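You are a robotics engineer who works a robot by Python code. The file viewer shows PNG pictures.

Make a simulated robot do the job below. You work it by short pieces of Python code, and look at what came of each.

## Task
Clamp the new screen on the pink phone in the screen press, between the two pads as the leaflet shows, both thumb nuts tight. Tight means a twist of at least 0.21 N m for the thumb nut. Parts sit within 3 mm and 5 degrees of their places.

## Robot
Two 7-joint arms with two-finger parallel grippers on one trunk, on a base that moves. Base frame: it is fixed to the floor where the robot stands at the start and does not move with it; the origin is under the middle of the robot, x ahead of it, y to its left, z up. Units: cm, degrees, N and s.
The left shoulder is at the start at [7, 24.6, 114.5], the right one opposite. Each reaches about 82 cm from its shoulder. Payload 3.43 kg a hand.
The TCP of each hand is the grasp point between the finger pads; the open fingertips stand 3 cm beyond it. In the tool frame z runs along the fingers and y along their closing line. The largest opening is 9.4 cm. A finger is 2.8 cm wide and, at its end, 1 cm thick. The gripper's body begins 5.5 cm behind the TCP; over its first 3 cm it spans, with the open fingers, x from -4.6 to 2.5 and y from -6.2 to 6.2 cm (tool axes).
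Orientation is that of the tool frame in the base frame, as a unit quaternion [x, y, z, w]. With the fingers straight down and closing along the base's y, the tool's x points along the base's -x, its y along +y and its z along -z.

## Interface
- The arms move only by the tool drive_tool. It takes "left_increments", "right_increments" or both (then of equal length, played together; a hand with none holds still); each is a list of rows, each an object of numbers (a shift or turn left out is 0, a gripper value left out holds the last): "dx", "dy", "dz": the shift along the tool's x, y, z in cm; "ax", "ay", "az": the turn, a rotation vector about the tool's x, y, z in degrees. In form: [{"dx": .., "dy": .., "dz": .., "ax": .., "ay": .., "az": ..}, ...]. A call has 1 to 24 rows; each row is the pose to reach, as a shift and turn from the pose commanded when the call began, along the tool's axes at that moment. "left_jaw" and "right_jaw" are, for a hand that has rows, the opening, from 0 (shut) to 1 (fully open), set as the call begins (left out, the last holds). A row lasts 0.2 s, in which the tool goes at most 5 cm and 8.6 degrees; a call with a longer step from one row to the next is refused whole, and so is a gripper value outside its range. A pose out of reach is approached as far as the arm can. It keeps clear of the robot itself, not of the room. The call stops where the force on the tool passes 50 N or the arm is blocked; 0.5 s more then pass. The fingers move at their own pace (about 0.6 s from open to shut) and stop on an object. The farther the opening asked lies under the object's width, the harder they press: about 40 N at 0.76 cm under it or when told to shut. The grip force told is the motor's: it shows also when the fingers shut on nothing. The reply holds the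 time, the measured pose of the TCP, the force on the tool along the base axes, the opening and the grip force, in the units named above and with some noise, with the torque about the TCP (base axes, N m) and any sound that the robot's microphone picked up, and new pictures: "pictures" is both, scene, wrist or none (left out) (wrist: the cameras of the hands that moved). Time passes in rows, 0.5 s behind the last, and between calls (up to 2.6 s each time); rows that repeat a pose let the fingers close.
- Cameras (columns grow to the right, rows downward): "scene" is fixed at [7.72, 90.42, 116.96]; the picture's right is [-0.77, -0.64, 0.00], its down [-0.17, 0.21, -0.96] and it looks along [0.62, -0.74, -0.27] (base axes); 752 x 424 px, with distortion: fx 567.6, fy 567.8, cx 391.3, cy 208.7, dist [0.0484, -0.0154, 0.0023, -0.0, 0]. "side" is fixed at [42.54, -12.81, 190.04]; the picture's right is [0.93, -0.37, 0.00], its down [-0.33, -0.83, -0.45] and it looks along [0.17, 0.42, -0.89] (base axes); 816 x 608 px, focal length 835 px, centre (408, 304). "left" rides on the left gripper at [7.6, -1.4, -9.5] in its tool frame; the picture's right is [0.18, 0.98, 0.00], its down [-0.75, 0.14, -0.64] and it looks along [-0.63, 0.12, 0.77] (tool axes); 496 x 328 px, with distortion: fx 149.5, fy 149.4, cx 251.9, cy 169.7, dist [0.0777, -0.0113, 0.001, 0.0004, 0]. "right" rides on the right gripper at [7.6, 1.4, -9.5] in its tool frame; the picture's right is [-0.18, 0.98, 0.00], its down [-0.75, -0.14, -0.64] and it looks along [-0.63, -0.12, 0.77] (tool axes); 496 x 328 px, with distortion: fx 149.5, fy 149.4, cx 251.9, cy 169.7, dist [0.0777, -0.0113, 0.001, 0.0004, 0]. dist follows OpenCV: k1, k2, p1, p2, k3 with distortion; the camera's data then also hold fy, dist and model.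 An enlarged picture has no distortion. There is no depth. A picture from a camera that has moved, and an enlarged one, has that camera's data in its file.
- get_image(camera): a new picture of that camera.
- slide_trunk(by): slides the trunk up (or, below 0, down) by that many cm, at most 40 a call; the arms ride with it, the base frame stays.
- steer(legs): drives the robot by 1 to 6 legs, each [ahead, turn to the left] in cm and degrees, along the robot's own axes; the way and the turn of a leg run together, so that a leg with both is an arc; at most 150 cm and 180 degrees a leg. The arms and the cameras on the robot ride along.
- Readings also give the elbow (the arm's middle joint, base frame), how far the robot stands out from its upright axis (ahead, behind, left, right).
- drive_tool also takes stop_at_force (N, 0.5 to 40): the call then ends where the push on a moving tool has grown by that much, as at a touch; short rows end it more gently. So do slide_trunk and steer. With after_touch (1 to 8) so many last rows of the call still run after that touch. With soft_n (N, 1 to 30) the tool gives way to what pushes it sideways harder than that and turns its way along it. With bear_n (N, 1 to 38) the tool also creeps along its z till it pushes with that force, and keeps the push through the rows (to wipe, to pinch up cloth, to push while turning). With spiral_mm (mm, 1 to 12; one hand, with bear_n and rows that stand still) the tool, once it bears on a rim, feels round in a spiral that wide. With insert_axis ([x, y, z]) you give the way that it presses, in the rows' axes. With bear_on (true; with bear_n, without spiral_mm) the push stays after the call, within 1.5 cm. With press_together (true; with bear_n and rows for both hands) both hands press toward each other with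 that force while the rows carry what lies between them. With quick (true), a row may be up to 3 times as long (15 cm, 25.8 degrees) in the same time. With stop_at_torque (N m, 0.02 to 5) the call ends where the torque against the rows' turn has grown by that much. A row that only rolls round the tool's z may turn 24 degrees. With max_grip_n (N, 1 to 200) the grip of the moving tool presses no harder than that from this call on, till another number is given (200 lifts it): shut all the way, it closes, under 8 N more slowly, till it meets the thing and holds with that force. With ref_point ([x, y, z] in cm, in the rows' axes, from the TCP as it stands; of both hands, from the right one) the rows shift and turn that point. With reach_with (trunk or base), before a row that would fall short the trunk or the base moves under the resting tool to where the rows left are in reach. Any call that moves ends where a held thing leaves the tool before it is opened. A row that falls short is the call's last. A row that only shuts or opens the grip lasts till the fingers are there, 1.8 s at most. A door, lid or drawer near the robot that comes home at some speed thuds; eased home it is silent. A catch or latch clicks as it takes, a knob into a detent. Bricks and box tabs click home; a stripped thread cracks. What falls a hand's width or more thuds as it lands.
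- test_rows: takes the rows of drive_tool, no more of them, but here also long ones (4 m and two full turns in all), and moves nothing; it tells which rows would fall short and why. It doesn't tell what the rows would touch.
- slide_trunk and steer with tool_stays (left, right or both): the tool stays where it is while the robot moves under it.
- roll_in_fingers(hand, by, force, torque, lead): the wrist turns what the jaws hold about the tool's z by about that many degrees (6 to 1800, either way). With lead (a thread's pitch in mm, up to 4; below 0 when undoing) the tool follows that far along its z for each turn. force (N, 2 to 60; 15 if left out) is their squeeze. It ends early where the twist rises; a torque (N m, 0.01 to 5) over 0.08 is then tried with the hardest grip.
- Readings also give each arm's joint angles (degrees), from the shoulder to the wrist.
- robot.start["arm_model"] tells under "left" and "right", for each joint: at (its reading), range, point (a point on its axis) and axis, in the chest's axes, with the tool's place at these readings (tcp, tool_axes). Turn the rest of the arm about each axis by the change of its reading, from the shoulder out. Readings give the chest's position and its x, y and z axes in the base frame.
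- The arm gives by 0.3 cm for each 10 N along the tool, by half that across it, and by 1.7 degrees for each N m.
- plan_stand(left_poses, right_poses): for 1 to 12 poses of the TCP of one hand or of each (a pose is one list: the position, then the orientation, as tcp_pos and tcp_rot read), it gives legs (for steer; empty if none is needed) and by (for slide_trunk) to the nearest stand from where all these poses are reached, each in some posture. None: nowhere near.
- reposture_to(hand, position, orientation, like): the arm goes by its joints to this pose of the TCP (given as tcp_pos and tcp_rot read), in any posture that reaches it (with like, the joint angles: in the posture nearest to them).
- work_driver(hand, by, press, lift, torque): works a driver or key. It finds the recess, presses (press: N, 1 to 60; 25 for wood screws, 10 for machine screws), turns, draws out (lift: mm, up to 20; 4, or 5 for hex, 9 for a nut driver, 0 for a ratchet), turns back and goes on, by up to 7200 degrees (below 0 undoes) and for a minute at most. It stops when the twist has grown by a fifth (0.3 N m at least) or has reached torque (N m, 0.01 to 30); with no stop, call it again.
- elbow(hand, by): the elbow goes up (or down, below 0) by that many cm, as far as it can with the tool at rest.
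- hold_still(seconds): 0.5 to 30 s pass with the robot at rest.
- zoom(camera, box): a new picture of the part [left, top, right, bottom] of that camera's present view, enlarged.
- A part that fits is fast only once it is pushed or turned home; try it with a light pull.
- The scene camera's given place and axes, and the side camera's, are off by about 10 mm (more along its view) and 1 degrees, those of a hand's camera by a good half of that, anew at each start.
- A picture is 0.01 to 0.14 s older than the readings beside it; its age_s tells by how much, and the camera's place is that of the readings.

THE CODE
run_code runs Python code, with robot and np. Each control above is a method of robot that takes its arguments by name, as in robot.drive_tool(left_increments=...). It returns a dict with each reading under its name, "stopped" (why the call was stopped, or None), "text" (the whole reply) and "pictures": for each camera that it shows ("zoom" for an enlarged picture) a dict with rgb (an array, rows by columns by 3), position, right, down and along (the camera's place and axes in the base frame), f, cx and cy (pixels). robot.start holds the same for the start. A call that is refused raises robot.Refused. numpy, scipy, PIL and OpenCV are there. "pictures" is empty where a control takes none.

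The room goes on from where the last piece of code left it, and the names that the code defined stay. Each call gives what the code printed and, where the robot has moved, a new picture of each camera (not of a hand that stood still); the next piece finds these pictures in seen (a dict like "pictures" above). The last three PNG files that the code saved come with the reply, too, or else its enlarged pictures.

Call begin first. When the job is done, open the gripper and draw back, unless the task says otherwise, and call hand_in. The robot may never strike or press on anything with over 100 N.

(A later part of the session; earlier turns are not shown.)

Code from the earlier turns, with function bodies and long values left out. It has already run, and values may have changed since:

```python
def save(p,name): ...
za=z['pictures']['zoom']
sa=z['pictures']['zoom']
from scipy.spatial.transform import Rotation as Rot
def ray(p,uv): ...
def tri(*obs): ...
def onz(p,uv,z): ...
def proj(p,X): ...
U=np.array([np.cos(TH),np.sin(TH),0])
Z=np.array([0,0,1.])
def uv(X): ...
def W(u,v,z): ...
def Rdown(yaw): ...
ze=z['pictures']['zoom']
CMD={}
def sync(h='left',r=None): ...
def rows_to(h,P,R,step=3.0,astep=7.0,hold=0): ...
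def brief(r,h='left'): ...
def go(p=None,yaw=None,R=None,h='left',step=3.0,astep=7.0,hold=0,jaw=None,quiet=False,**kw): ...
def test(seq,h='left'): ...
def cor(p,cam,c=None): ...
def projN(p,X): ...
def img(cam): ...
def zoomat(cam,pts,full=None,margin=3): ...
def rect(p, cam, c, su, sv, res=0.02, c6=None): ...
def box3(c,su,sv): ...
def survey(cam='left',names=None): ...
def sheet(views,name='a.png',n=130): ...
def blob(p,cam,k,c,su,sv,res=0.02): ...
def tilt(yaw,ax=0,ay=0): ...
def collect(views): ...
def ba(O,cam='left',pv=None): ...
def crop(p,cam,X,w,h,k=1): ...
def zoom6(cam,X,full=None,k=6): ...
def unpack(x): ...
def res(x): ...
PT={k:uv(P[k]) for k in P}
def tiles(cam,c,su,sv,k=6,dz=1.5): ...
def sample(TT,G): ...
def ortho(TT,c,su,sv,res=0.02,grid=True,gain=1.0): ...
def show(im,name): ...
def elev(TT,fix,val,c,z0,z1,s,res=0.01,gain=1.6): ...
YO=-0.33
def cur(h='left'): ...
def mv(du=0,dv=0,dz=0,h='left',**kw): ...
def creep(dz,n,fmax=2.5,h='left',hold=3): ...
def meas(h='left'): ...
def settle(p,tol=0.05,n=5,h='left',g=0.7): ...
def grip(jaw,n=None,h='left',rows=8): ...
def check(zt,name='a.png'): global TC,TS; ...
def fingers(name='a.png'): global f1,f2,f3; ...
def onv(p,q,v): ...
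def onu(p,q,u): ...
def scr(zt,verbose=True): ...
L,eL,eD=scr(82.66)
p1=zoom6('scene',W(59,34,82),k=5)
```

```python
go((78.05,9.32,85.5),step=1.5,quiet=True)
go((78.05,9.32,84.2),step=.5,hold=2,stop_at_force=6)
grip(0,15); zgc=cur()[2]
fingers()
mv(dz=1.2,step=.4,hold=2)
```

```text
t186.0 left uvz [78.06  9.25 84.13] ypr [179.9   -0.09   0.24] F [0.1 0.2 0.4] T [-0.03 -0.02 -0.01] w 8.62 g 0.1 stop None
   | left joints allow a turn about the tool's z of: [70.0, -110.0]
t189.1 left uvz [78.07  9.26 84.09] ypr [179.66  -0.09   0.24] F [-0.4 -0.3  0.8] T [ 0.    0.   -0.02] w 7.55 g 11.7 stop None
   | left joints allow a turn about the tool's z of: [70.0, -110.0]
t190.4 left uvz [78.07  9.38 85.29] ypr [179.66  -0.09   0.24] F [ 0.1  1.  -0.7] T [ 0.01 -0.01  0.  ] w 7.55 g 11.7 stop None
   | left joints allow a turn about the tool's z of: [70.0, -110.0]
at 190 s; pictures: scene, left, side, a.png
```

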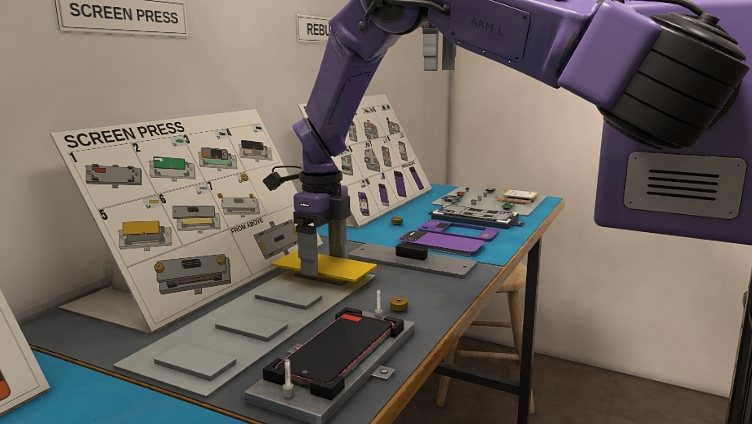

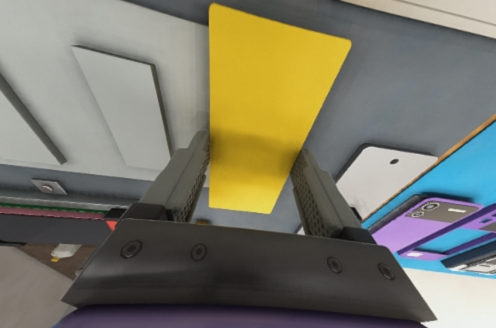

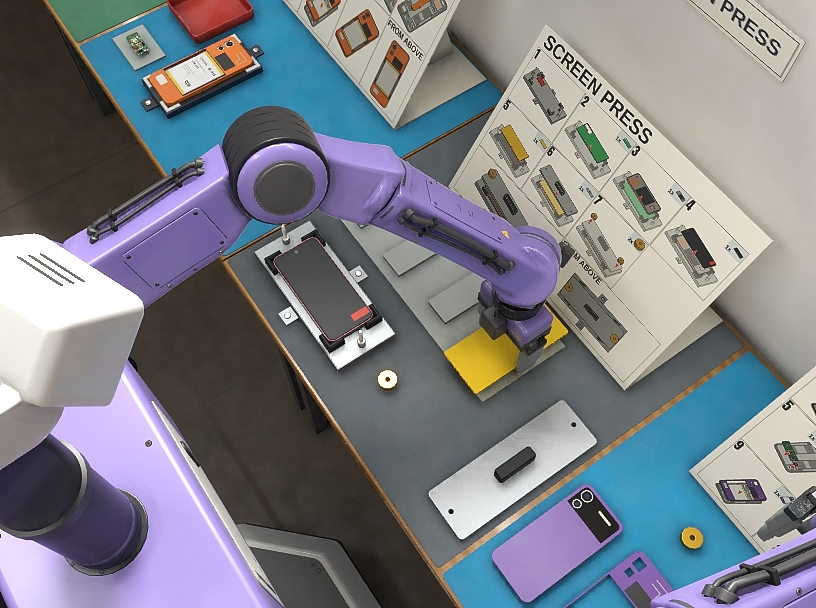

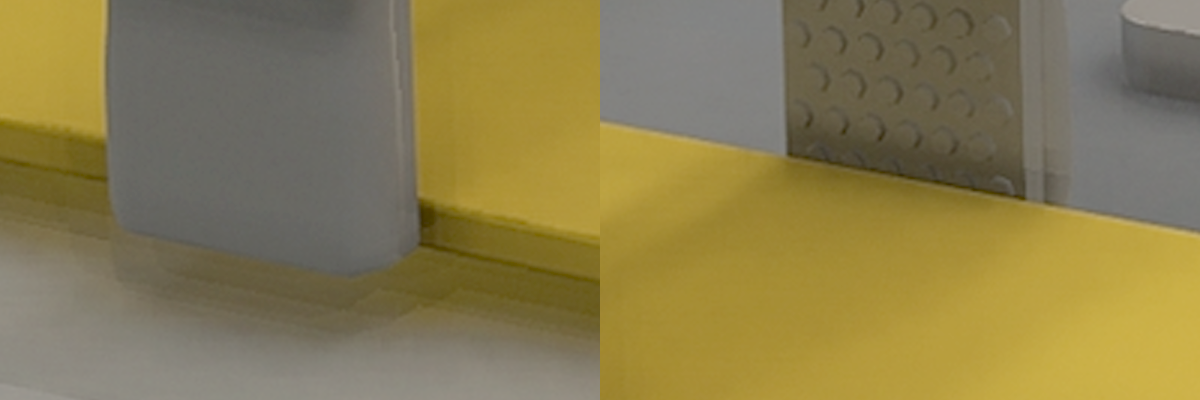

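```python
mv(dz=6,step=1.2,quiet=True)
go((70,20,91.8),-135,step=1.5,astep=4,quiet=True)
go((61.46,31.7,91.5),-90+YO,step=1.5,astep=4,hold=1)
go((61.46,31.7,86.4),step=.8,hold=3)
check(cur()[2]-zgc+81.55)
```

```text
t197.8 left uvz [61.46 31.67 91.47] ypr [-90.54   0.02   0.16] F [-0.4 -0.5 -0.1] T [ 0.03  0.   -0.01] w 7.55 g 12.2 stop None
   | left joints allow a turn about the tool's z of: [150.0, -120.0]
t200.0 left uvz [61.43 31.68 86.33] ypr [-90.13   0.09   0.07] F [ 0.1 -0.3  0.7] T [0.   0.01 0.05] w 7.55 g 11.6 stop None
   | left joints allow a turn about the tool's z of: [150.0, -150.0]
plane 83.75 meas [61.43 31.68 86.33]
at 200 s; pictures: scene, left, side, a.png
```

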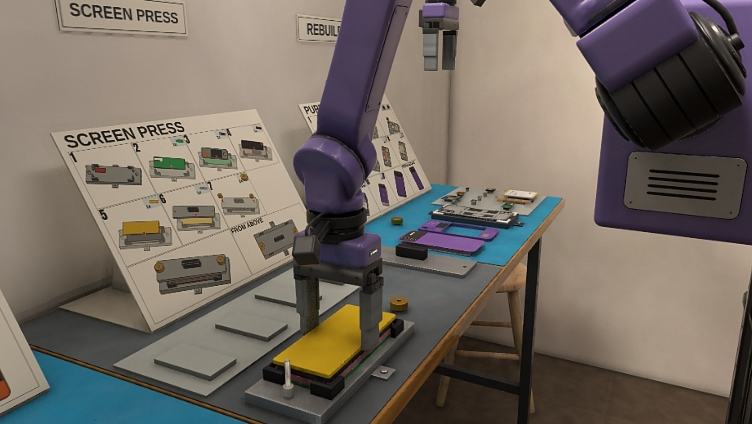

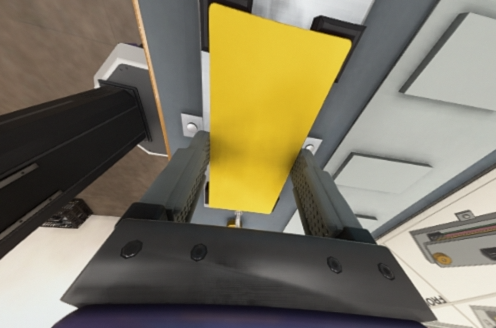

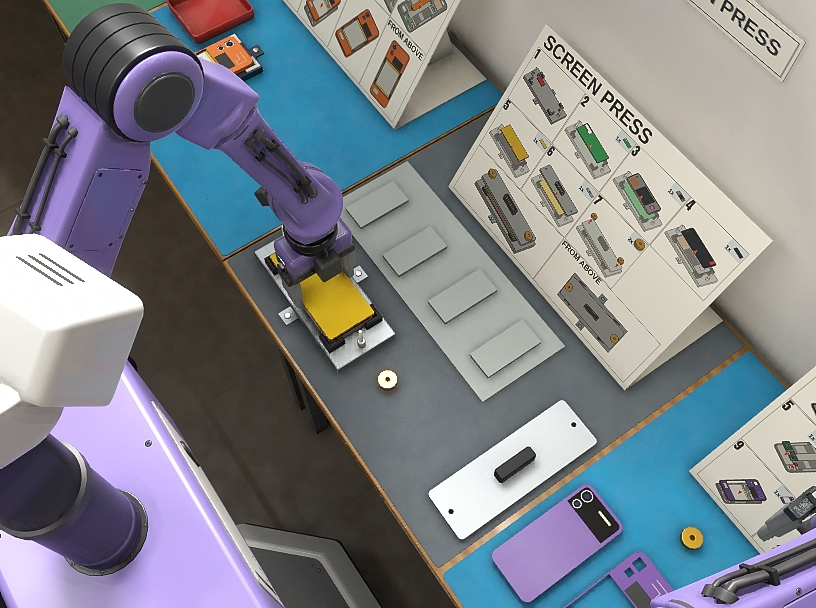

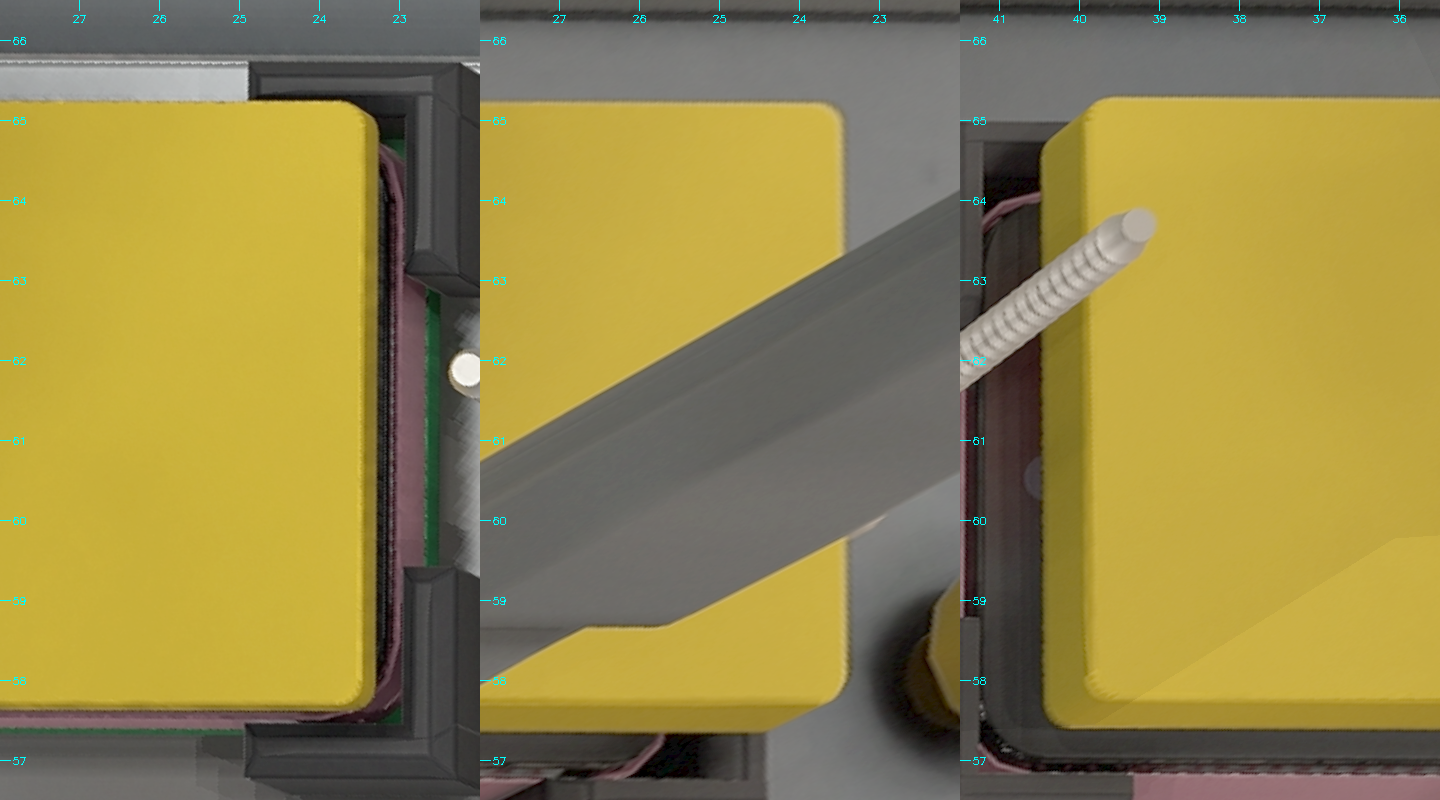

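```python
mv(0.025,0.005,-0.25,hold=2,quiet=True)
r=creep(-0.08,8,fmax=2.2,hold=4)
check(83.08)
```

```text
cmd [61.49 31.71 86.07] meas [61.51 31.74 86.03] F [-1.21  0.08 -0.1 ] T [ 0.01 -0.   -0.01]
cmd [61.49 31.71 85.99] meas [61.45 31.72 85.95] F [-1.04  1.27 -0.6 ] T [ 0.01 -0.03 -0.01]
cmd [61.49 31.71 85.91] meas [61.43 31.71 85.95] F [-1.19  0.18 -0.7 ] T [ 0.03  0.02 -0.01]
cmd [61.49 31.71 85.83] meas [61.53 31.79 85.85] F [ 0.11  0.9  -0.2 ] T [0.   0.01 0.01]
cmd [61.49 31.71 85.75] meas [61.52 31.78 85.8 ] F [-1.01  0.96  1.5 ] T [-0.15 -0.04 -0.03]
cmd [61.49 31.71 85.67] meas [61.48 31.83 85.63] F [-2.14  0.09 -0.2 ] T [-0.06  0.01 -0.08]
cmd [61.49 31.71 85.59] meas [61.49 31.8  85.6 ] F [-0.64  0.77  2.7 ] T [ 0.   -0.03 -0.06]
plane 83.08 meas [61.49 31.8  85.6 ]
at 209 s; pictures: scene, left, side, a.png
```

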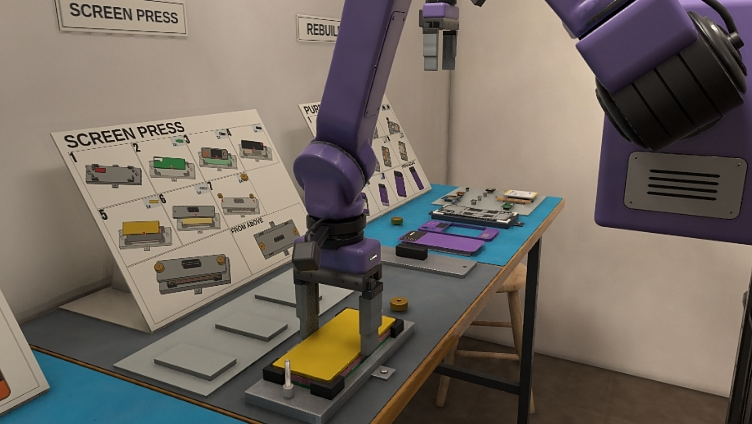

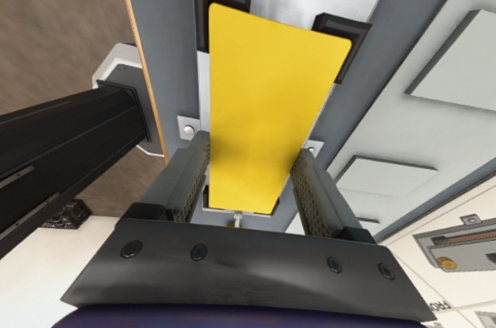

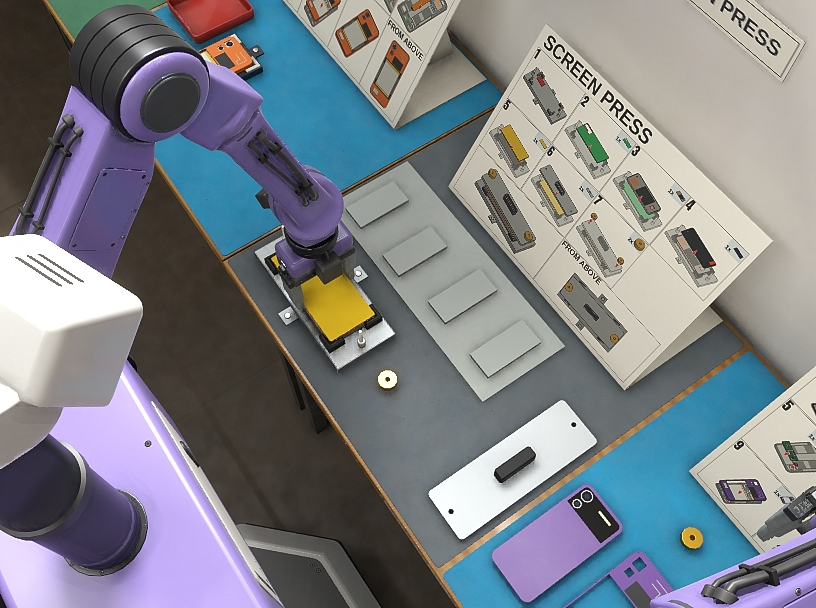

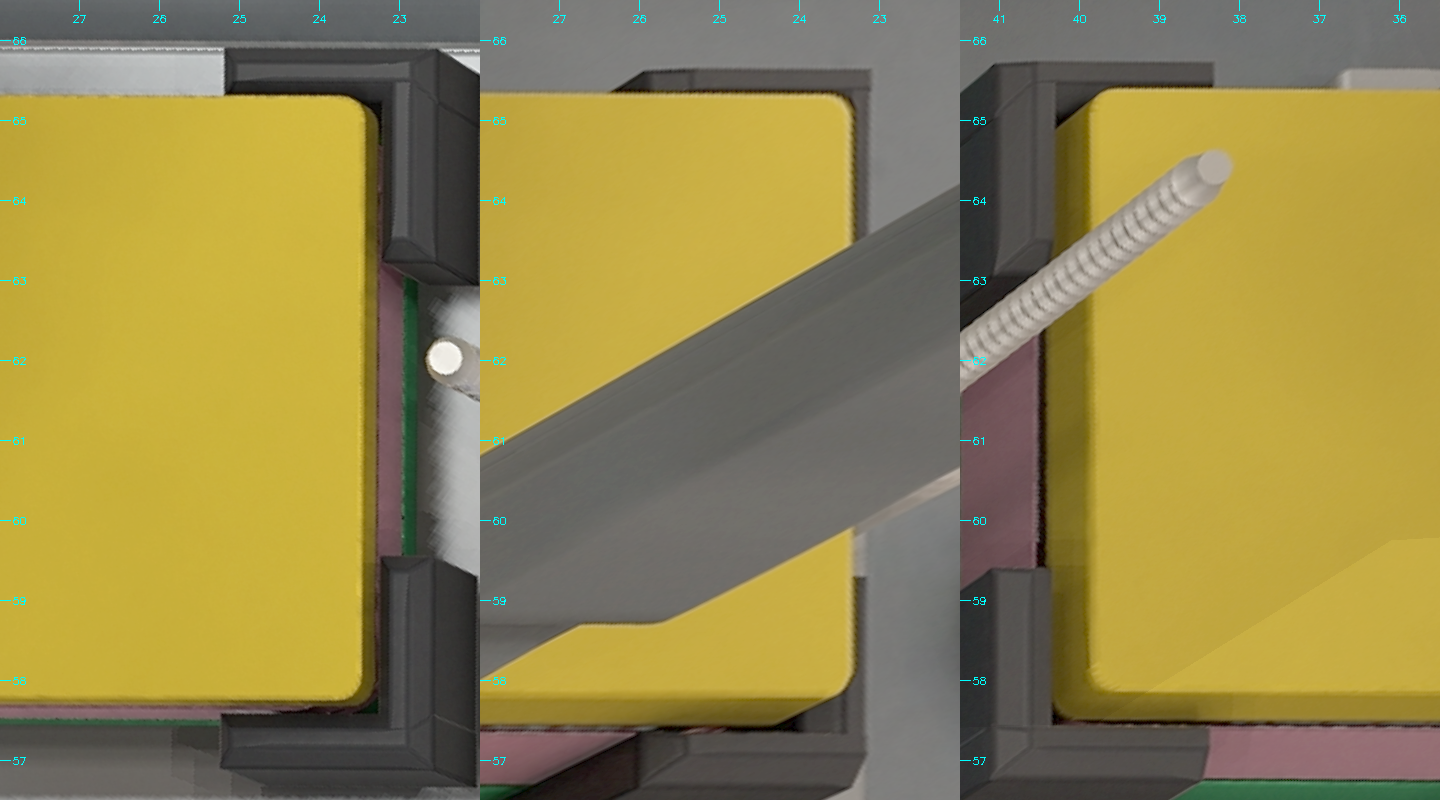

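```python
mv(-0.03,0,0.06,hold=1,quiet=True)
grip(0.9,rows=4)
mv(dz=7,step=1.5,quiet=True)
go((64,18,94),-135,quiet=True)
test([((68.23,-4.95,92),-180),((68.23,-4.95,84),-180)])
HS=tiles('side',(68.23,-4.95,81.5),25,9);HC=tiles('scene',(68.23,-4.95,81.5),9,5)
show(np.hstack([ortho(HS,(68.23,-4.95,80.82),25,9,.025),ortho(HS,(68.23,-4.95,82.4),10,5,.01,gain=2),ortho(HC,(68.23,-4.95,82.4),10,5,.01,gain=2)]),'a.png')
p1=zoom6('scene',W(59,34,82),k=5);save(p1,'b.png')
p1=zoom6('scene',W(68.23,-4.95,81.5),k=5);save(p1,'c.png')
```

```text
t211.2 left uvz [61.44 31.77 85.38] ypr [-90.22   0.02   0.16] F [ 1.  -0.1 -0.3] T [0.   0.   0.03] w 8.43 g 0.1 stop None
   | left joints allow a turn about the tool's z of: [150.0, -160.0]
every row is in reach
at 215 s; pictures: scene, left, side, a.png, b.png, c.png
```

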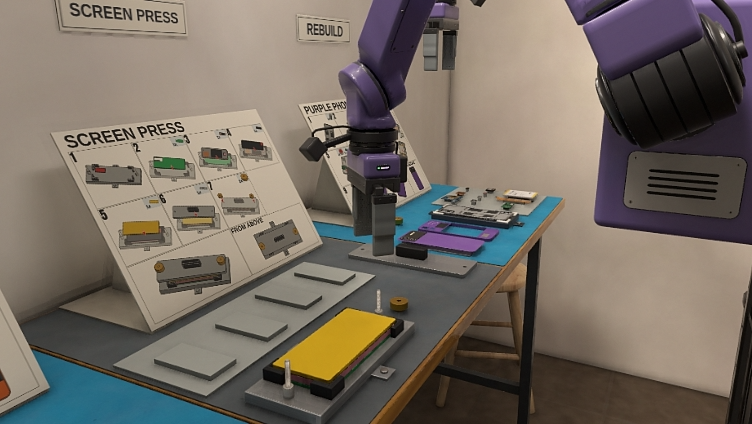

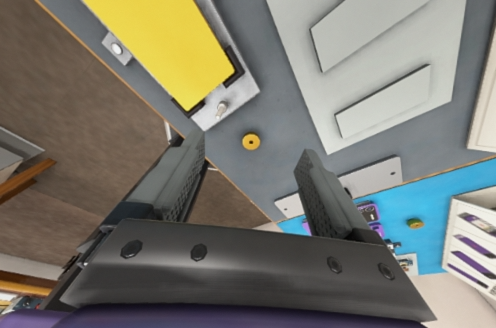

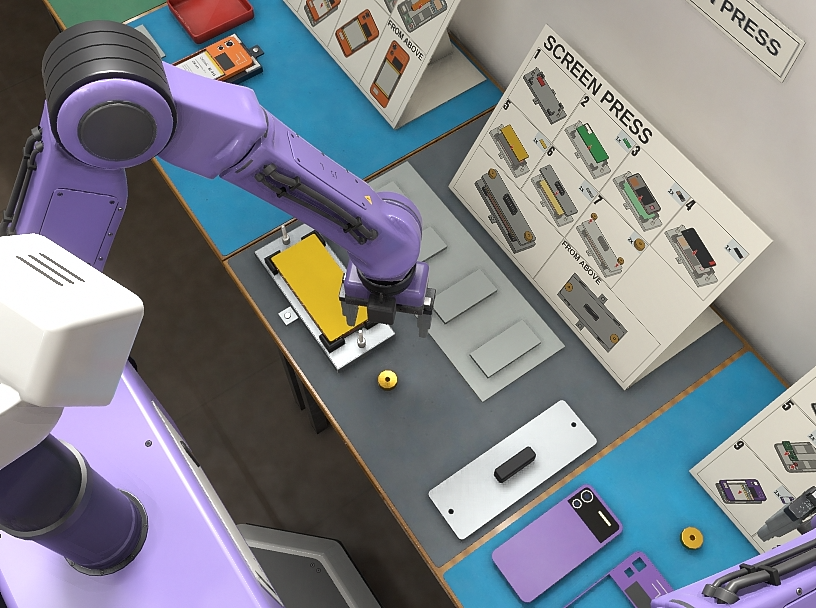

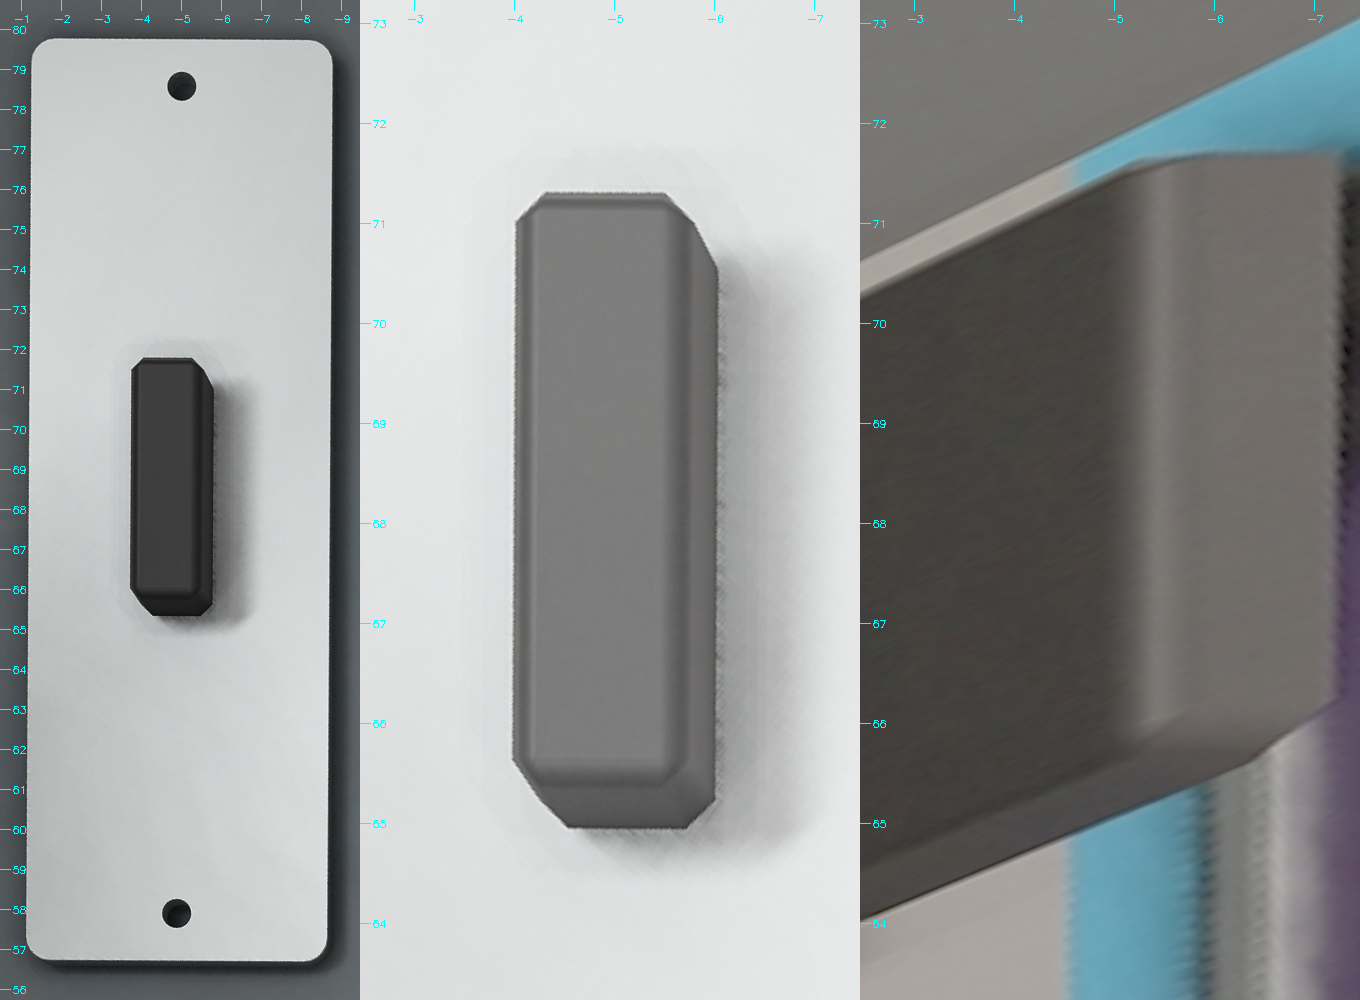

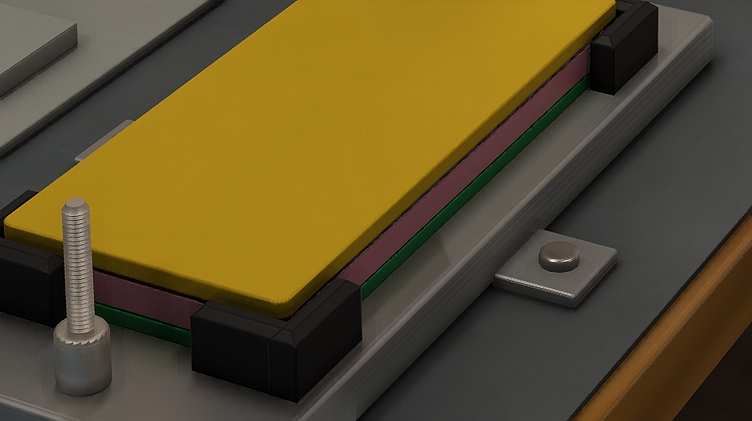

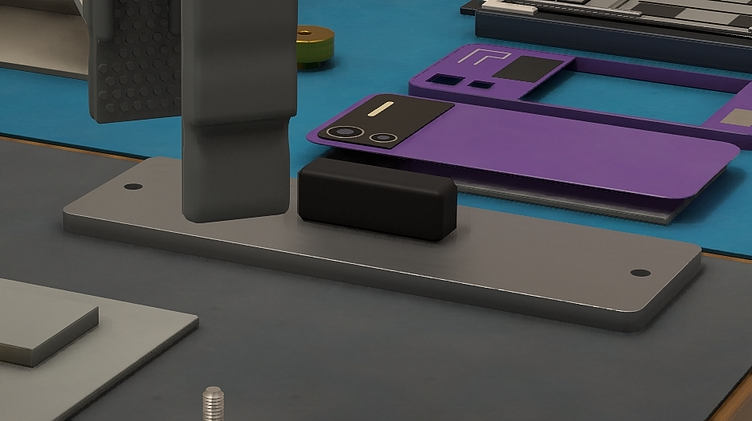

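```python
go((68.23,-4.95,92),-180+YO,jaw=0.45,quiet=True)
go((68.23,-4.95,86.8),step=1.5,hold=1)
go((68.23,-4.95,84.25),step=.6,hold=2,stop_at_force=6)
grip(0,45); zgc=cur()[2]
p1=zoom6('scene',W(68.23,-4.95,81.5),k=5);save(p1,'a.png')
mv(dz=1.5,step=.4,hold=3)
```

```text
t218.9 left uvz [68.25 -4.91 86.79] ypr [179.77  -0.01  -0.11] F [-0.2 -0.8  0. ] T [0.   0.01 0.  ] w 4.24 g 0.1 stop None
   | left joints allow a turn about the tool's z of: [100.0, -40.0]
t220.4 left uvz [68.27 -4.97 84.3 ] ypr [179.66  -0.01  -0.11] F [ 0.  -0.2  0.3] T [-0.01 -0.01 -0.01] w 4.24 g 0.0 stop None
   | left joints allow a turn about the tool's z of: [90.0, -50.0]
t222.6 left uvz [68.27 -4.98 84.29] ypr [179.66   0.34  -0.04] F [ 0.6  1.  -0.2] T [ 0.01 -0.37 -0.01] w 1.74 g 40.4 stop None
   | left joints allow a turn about the tool's z of: [90.0, -50.0]
t224.1 left uvz [68.29 -4.89 85.65] ypr [179.66  -0.01  -0.11] F [-0.6 -0.2 -3.9] T [-0.01  0.06  0.01] w 1.74 g 40.2 stop None
   | left joints allow a turn about the tool's z of: [90.0, -50.0]
at 224 s; pictures: scene, left, side, a.png
```

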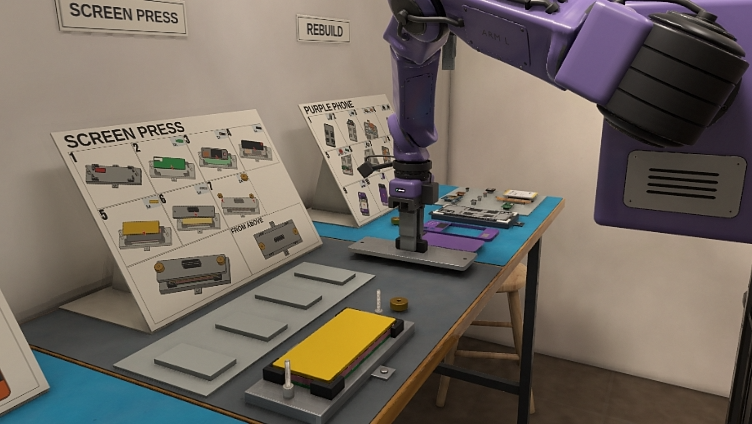

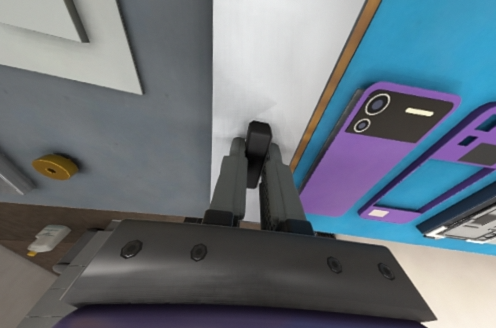

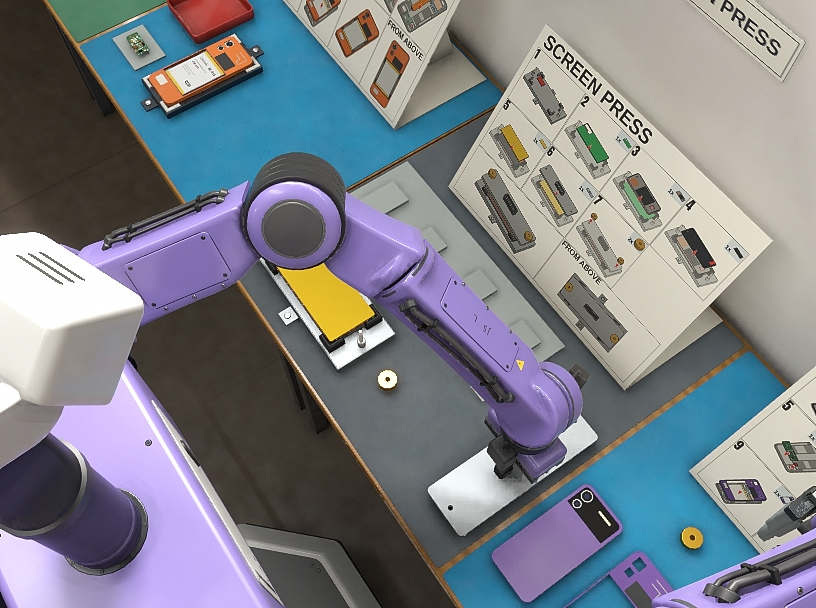

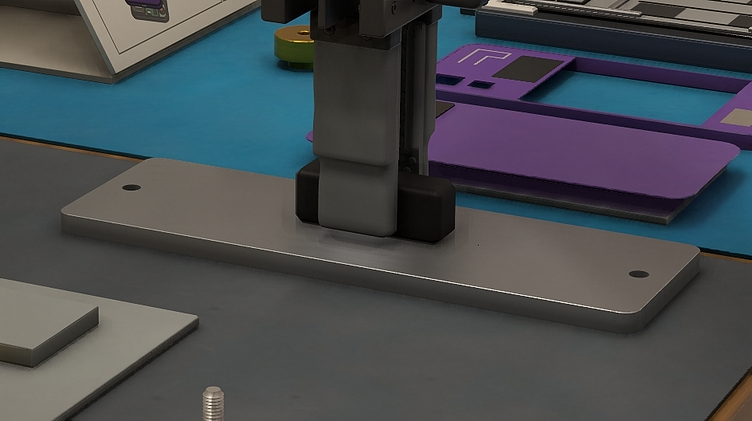

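```python
mv(dz=8,step=1.2,quiet=True)
go((65,14,94),-135,step=1.5,astep=4,quiet=True)
go((61.45,31.68,93.5),-90+YO,step=1.5,astep=4,hold=1)
go((61.45,31.68,90.6),step=.6,hold=3)
zt=cur()[2]-zgc+80.82;print(zt)
def holes(zt,name='a.png'):
    ims=[];out={}
    fs=img('side');fc=img('scene')
    for n in 'AB':
        c=(PT[n][0],PT[n][1],zt);obs=[]
        for cam,full in (('side',fs),('scene',fc)):
            p=zoom6(cam,W(*c),full); ims.append(ortho((cam,[p]),c,3,3,.01,gain=1.5))
            b=blob(p,cam,'holeN',c,1.6,1.8,0.01)
            if b: obs.append((cor(p,cam),b[2])); print(n,cam,np.round(uv(b[0]),3).tolist(),b[1])
        if len(obs)==2:
            X,e=tri(*obs);out[n]=uv(X);print(n,'tri',np.round(uv(X),3).tolist(),e,'err',np.round(PT[n][:2]-uv(X)[:2],3).tolist())
    show(np.hstack(ims),name);return out
H=holes(zt)
```

```text
t232.8 left uvz [61.55 31.68 93.54] ypr [-90.22   0.07  -0.09] F [-0.4 -0.2 -3.7] T [ 0.02  0.01 -0.03] w 1.74 g 39.9 stop None
   | left joints allow a turn about the tool's z of: [150.0, -180.0]
t234.4 left uvz [61.57 31.55 90.57] ypr [-90.22  -0.07   0.09] F [ 0.1 -0.5 -4. ] T [-0.01 -0.01  0.01] w 1.74 g 40.1 stop None
   | left joints allow a turn about the tool's z of: [150.0, -190.0]
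87.16999999999999
A scene [61.45, 42.216, 87.17] [0.71 0.72]
B side [61.505, 21.277, 87.17] [0.72 0.71]
B scene [61.488, 21.325, 87.17] [0.71 0.73]
B tri [61.509, 21.285, 87.152] [0.0, 0.0] err [-0.057, 0.038]
at 234 s; pictures: scene, left, side, a.png
```

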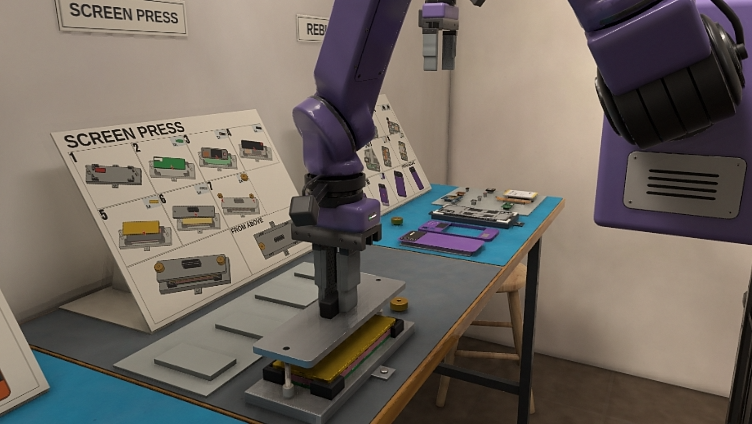

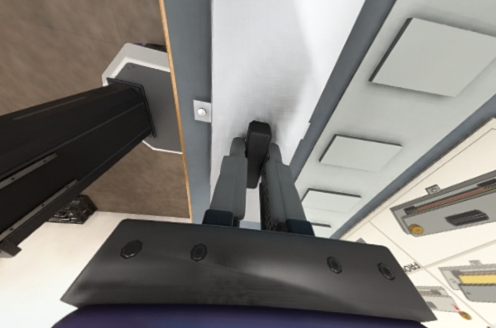

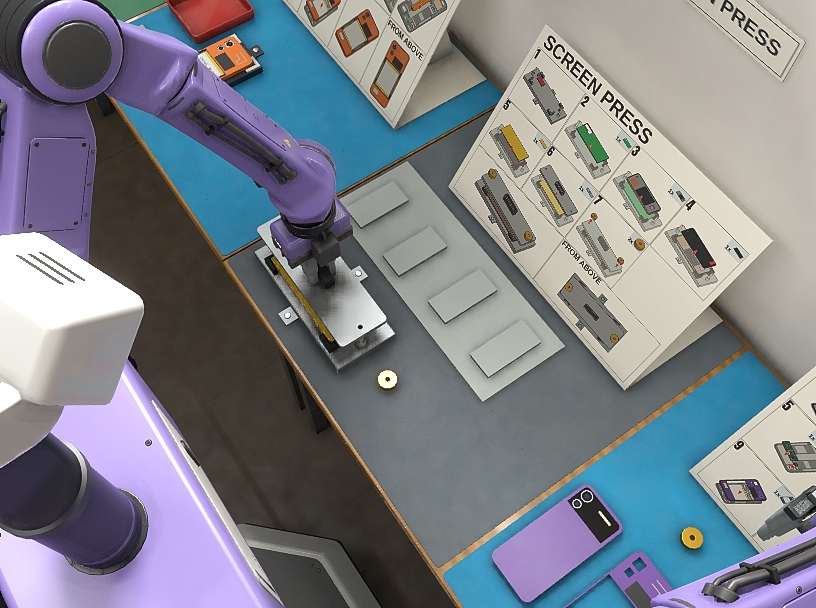

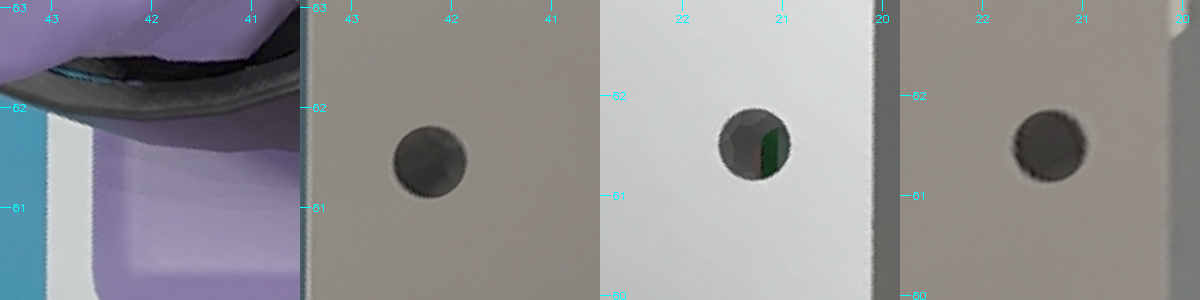

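```python
Rn=Rot.from_rotvec(U*0.4,degrees=True)*CMD['left'][1]
go(tuple(cur()+[-0.06,0.015,-0.45]),R=Rn,hold=3)
H=holes(cur()[2]-zgc+80.75)
```

```text
t235.3 left uvz [61.52 31.58 90.15] ypr [-90.38   0.35  -0.45] F [ 0.2 -0.1 -4. ] T [-0.02 -0.02 -0.02] w 1.74 g 40.6 stop None
   | left joints allow a turn about the tool's z of: [150.0, -190.0]
A scene [61.617, 41.886, 86.65] [0.72 0.71]
B side [61.459, 21.266, 86.65] [0.71 0.71]
B scene [61.494, 21.177, 86.65] [0.71 0.71]
B tri [61.453, 21.252, 86.685] [0.0, 0.0] err [-0.001, 0.072]
at 235 s; pictures: scene, left, side, a.png
```

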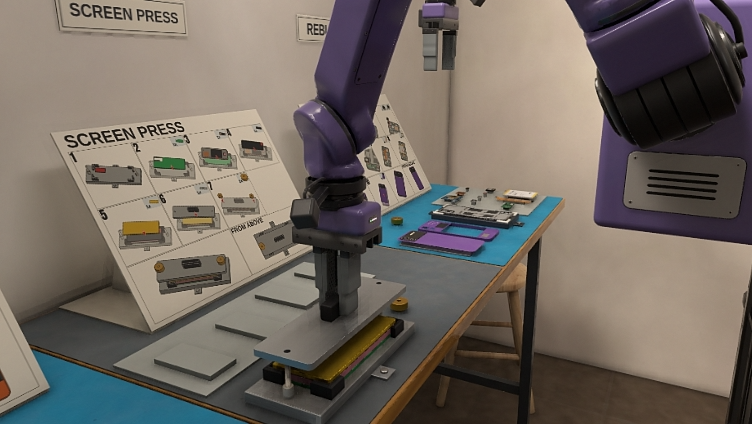

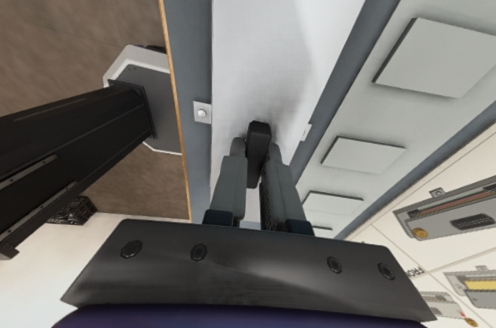

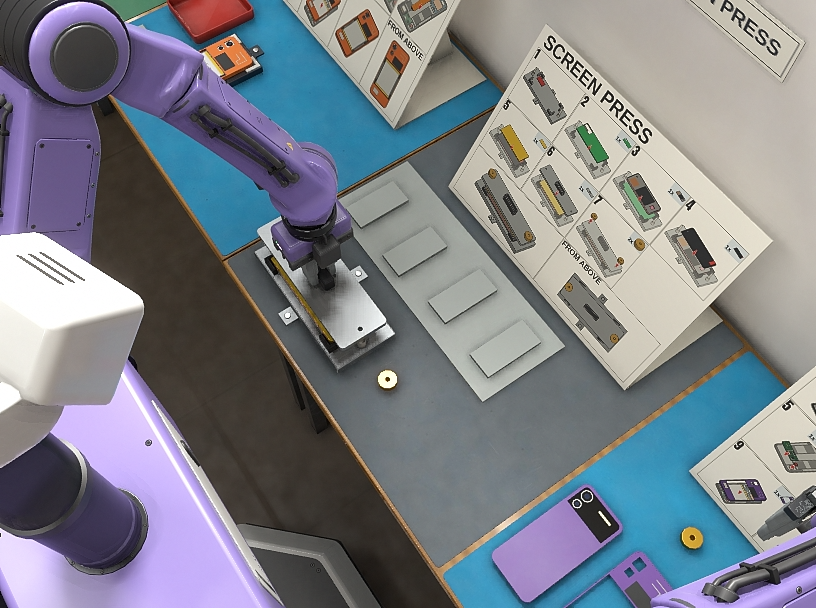

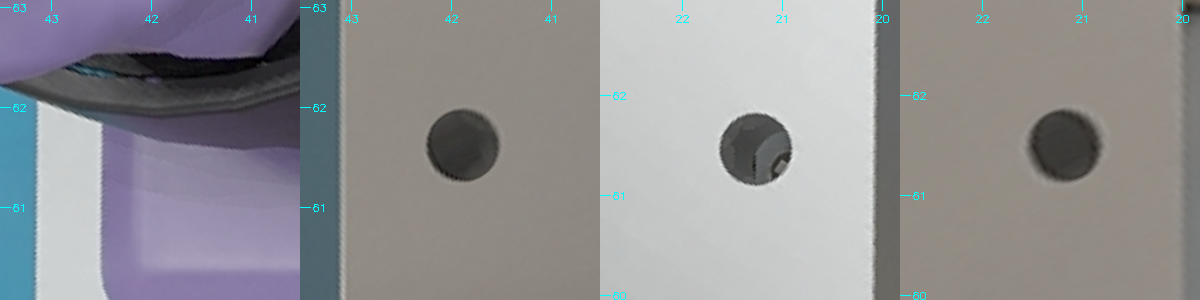

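```python
mv(0,0.06,-0.05,hold=2,quiet=True)
r=creep(-0.15,8,fmax=3.5)
H=holes(cur()[2]-zgc+80.78)
```

```text
cmd [61.39 31.76 89.95] meas [61.48 31.81 89.86] F [-1.65 -0.02  0.  ] T [ 0.01 -0.01  0.  ]
cmd [61.39 31.76 89.8 ] meas [61.44 31.79 89.74] F [ 0.64 -0.35  0.3 ] T [-0.02  0.01 -0.03]
cmd [61.39 31.76 89.65] meas [61.41 31.68 89.59] F [-0.52 -0.91  1.  ] T [-0.   -0.02  0.01]
cmd [61.39 31.76 89.5 ] meas [61.44 31.77 89.37] F [-0.2   0.46  0.5 ] T [-0.05 -0.01  0.03]
cmd [61.39 31.76 89.35] meas [61.48 31.9  89.26] F [-0.38 -0.32  1.  ] T [ 0.01 -0.02  0.01]
cmd [61.39 31.76 89.2 ] meas [61.38 31.71 89.22] F [-0.52  0.43  0.  ] T [-0.04 -0.04 -0.02]
cmd [61.39 31.76 89.05] meas [61.42 31.81 88.87] F [-0.58  0.14 -0.1 ] T [-0.01  0.01  0.  ]
cmd [61.39 31.76 88.9 ] meas [61.45 31.88 88.82] F [-0.39  0.09 -0.7 ] T [-0.03 -0.02  0.02]
at 244 s; pictures: scene, left, side, a.png
```

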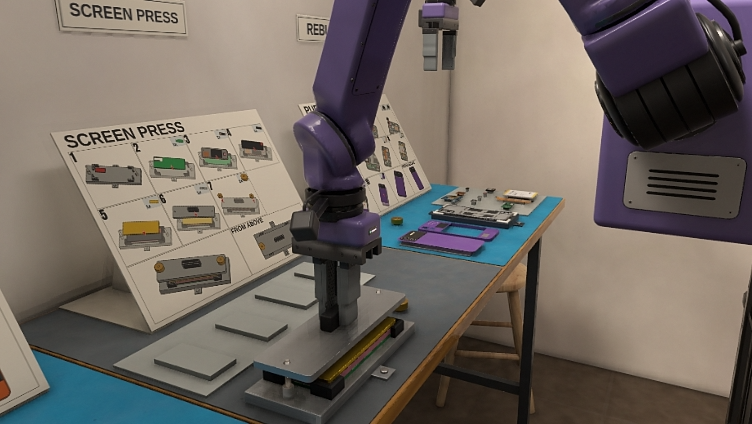

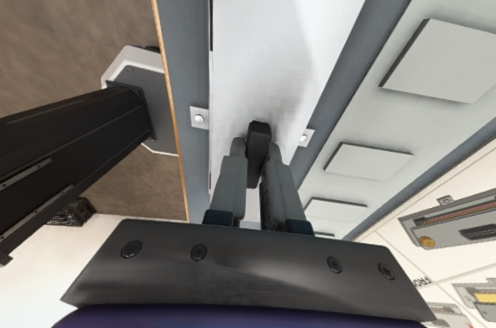

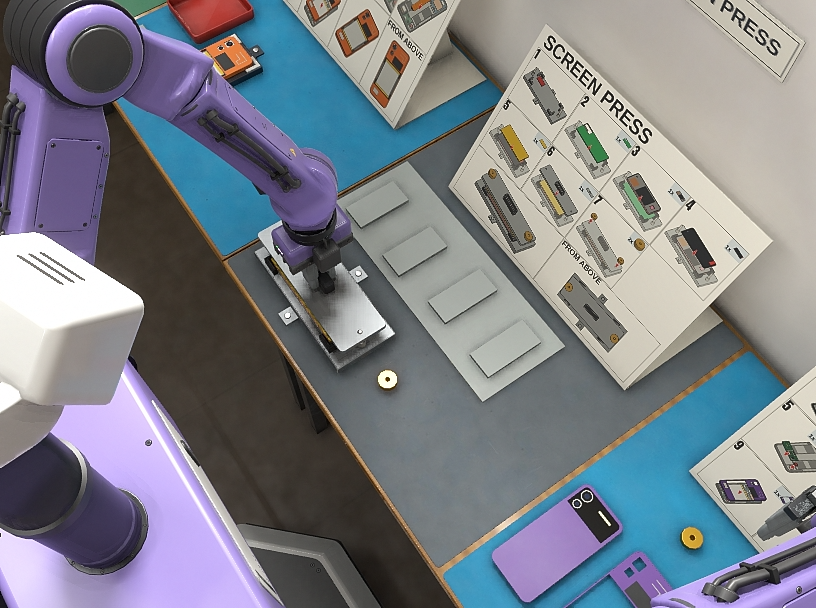

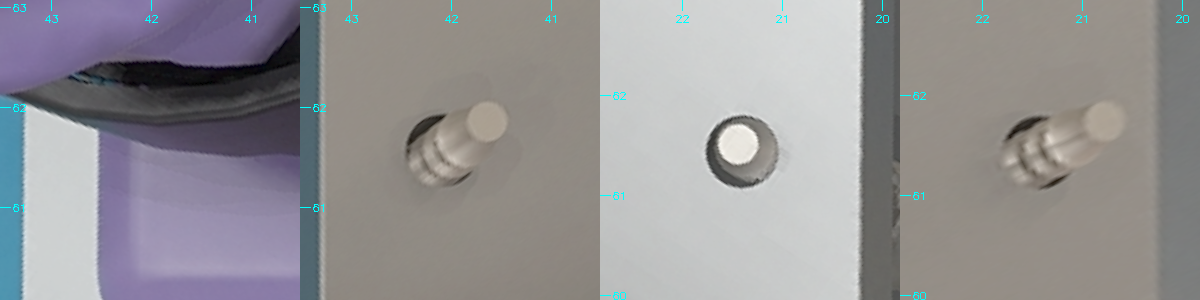

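```python
mv(0.01,-0.04,-1.2,step=.25,hold=2,stop_at_force=6)
r=creep(-0.1,8,fmax=4.2)
p1=zoom6('scene',W(60,35,83),k=4.5);save(p1,'b.png')
```

```text
t246.0 left uvz [61.43 31.81 87.63] ypr [-90.38   0.35  -0.45] F [ 0.5  0.6 -3.2] T [ 0.03 -0.03  0.02] w 1.74 g 40.0 stop None
   | left joints allow a turn about the tool's z of: [150.0, -200.0]
cmd [61.4  31.72 87.6 ] meas [61.29 31.76 87.44] F [-1.35  1.24 -1.3 ] T [ 0.03 -0.01  0.01]
cmd [61.4  31.72 87.5 ] meas [61.54 31.74 87.43] F [ 0.    1.33 -0.7 ] T [-0.01  0.02 -0.01]
cmd [61.4  31.72 87.4 ] meas [61.53 31.77 87.37] F [-0.05  1.55  0.3 ] T [-0.03 -0.03 -0.01]
cmd [61.4  31.72 87.3 ] meas [61.51 31.75 87.36] F [1.32 2.57 3.3 ] T [-0.02 -0.07 -0.03]
at 251 s; pictures: scene, left, side, b.png
```

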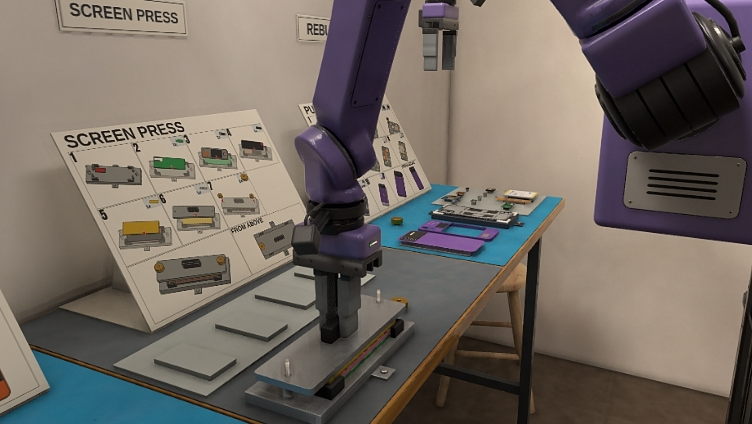

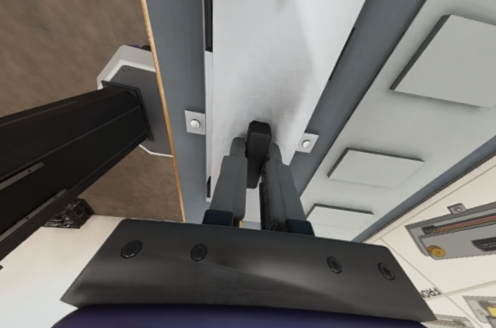

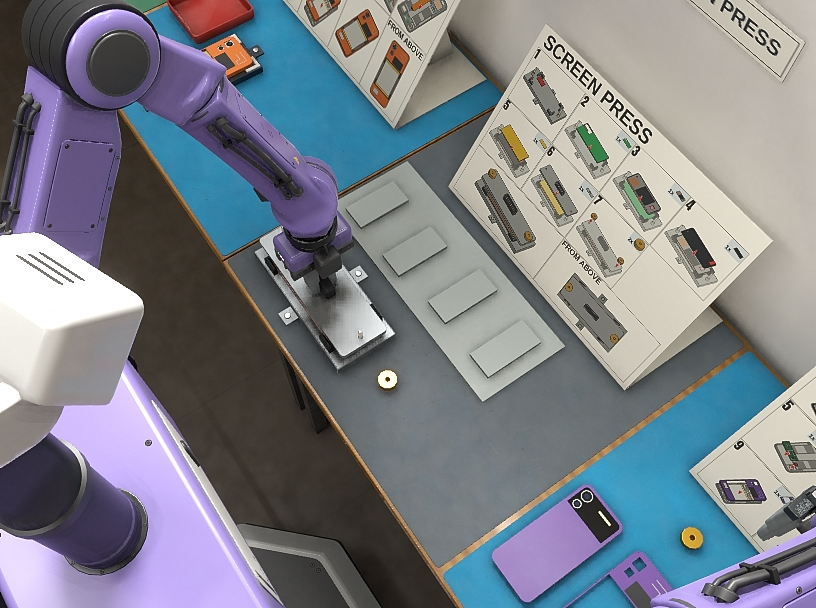

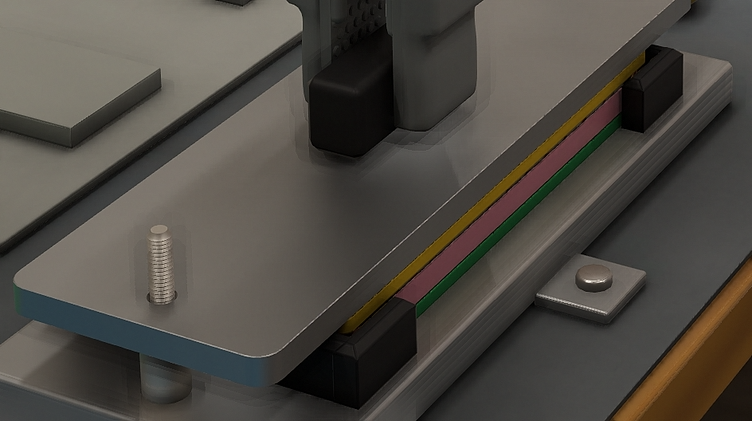

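```python
grip(0.45,rows=4)
mv(dz=7,step=1.5,quiet=True)
go((58,38,98),-90+YO,hold=1)
n1=tri((cor(za,'side'),(587,543)),(cor(sa,'scene'),(578,61)))[0];print(uv(n1))
n2=onz(cor(ze,'side'),(376,284),n1[2]);print(uv(n2))
NZ={}
fs=img('side');fc=img('scene')
for n,X in (('n1',n1),('n2',n2)):
    NZ[n,'side']=crop(zoom6('side',X,fs),'side',X-.5*Z,500,500,3);NZ[n,'scene']=crop(zoom6('scene',X,fc),'scene',X-.5*Z,500,500,3)
g=lambda a:(255*(a/255.)**.7).astype('uint8')
show(g(np.vstack([np.hstack([NZ[n,'side']['rgb'],NZ[n,'scene']['rgb']]) for n in('n1','n2')])),'a.png')
p1=robot.zoom(camera='scene',box=[150,250,245,300])['pictures']['zoom'];save(p1,'b.png')
p1=robot.zoom(camera='scene',box=[205,165,300,220])['pictures']['zoom'];save(p1,'c.png')
```

```text
t252.8 left uvz [61.52 31.75 87.35] ypr [-90.38   0.21  -0.27] F [-0.1 -0.3  0. ] T [-0.02 -0.02 -0.02] w 4.26 g 0.1 stop None
   | left joints allow a turn about the tool's z of: [150.0, -200.0]
t255.8 left uvz [58.01 37.97 97.94] ypr [-90.38   0.     0.  ] F [0.3 0.4 0.4] T [ 0.01  0.01 -0.03] w 4.26 g 0.1 stop None
   | left joints allow a turn about the tool's z of: [70.0, -120.0]
[61.42 14.82 81.54]
[ 80.94 -25.31  81.54]
at 256 s; pictures: scene, left, side, a.png, b.png, c.png
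```

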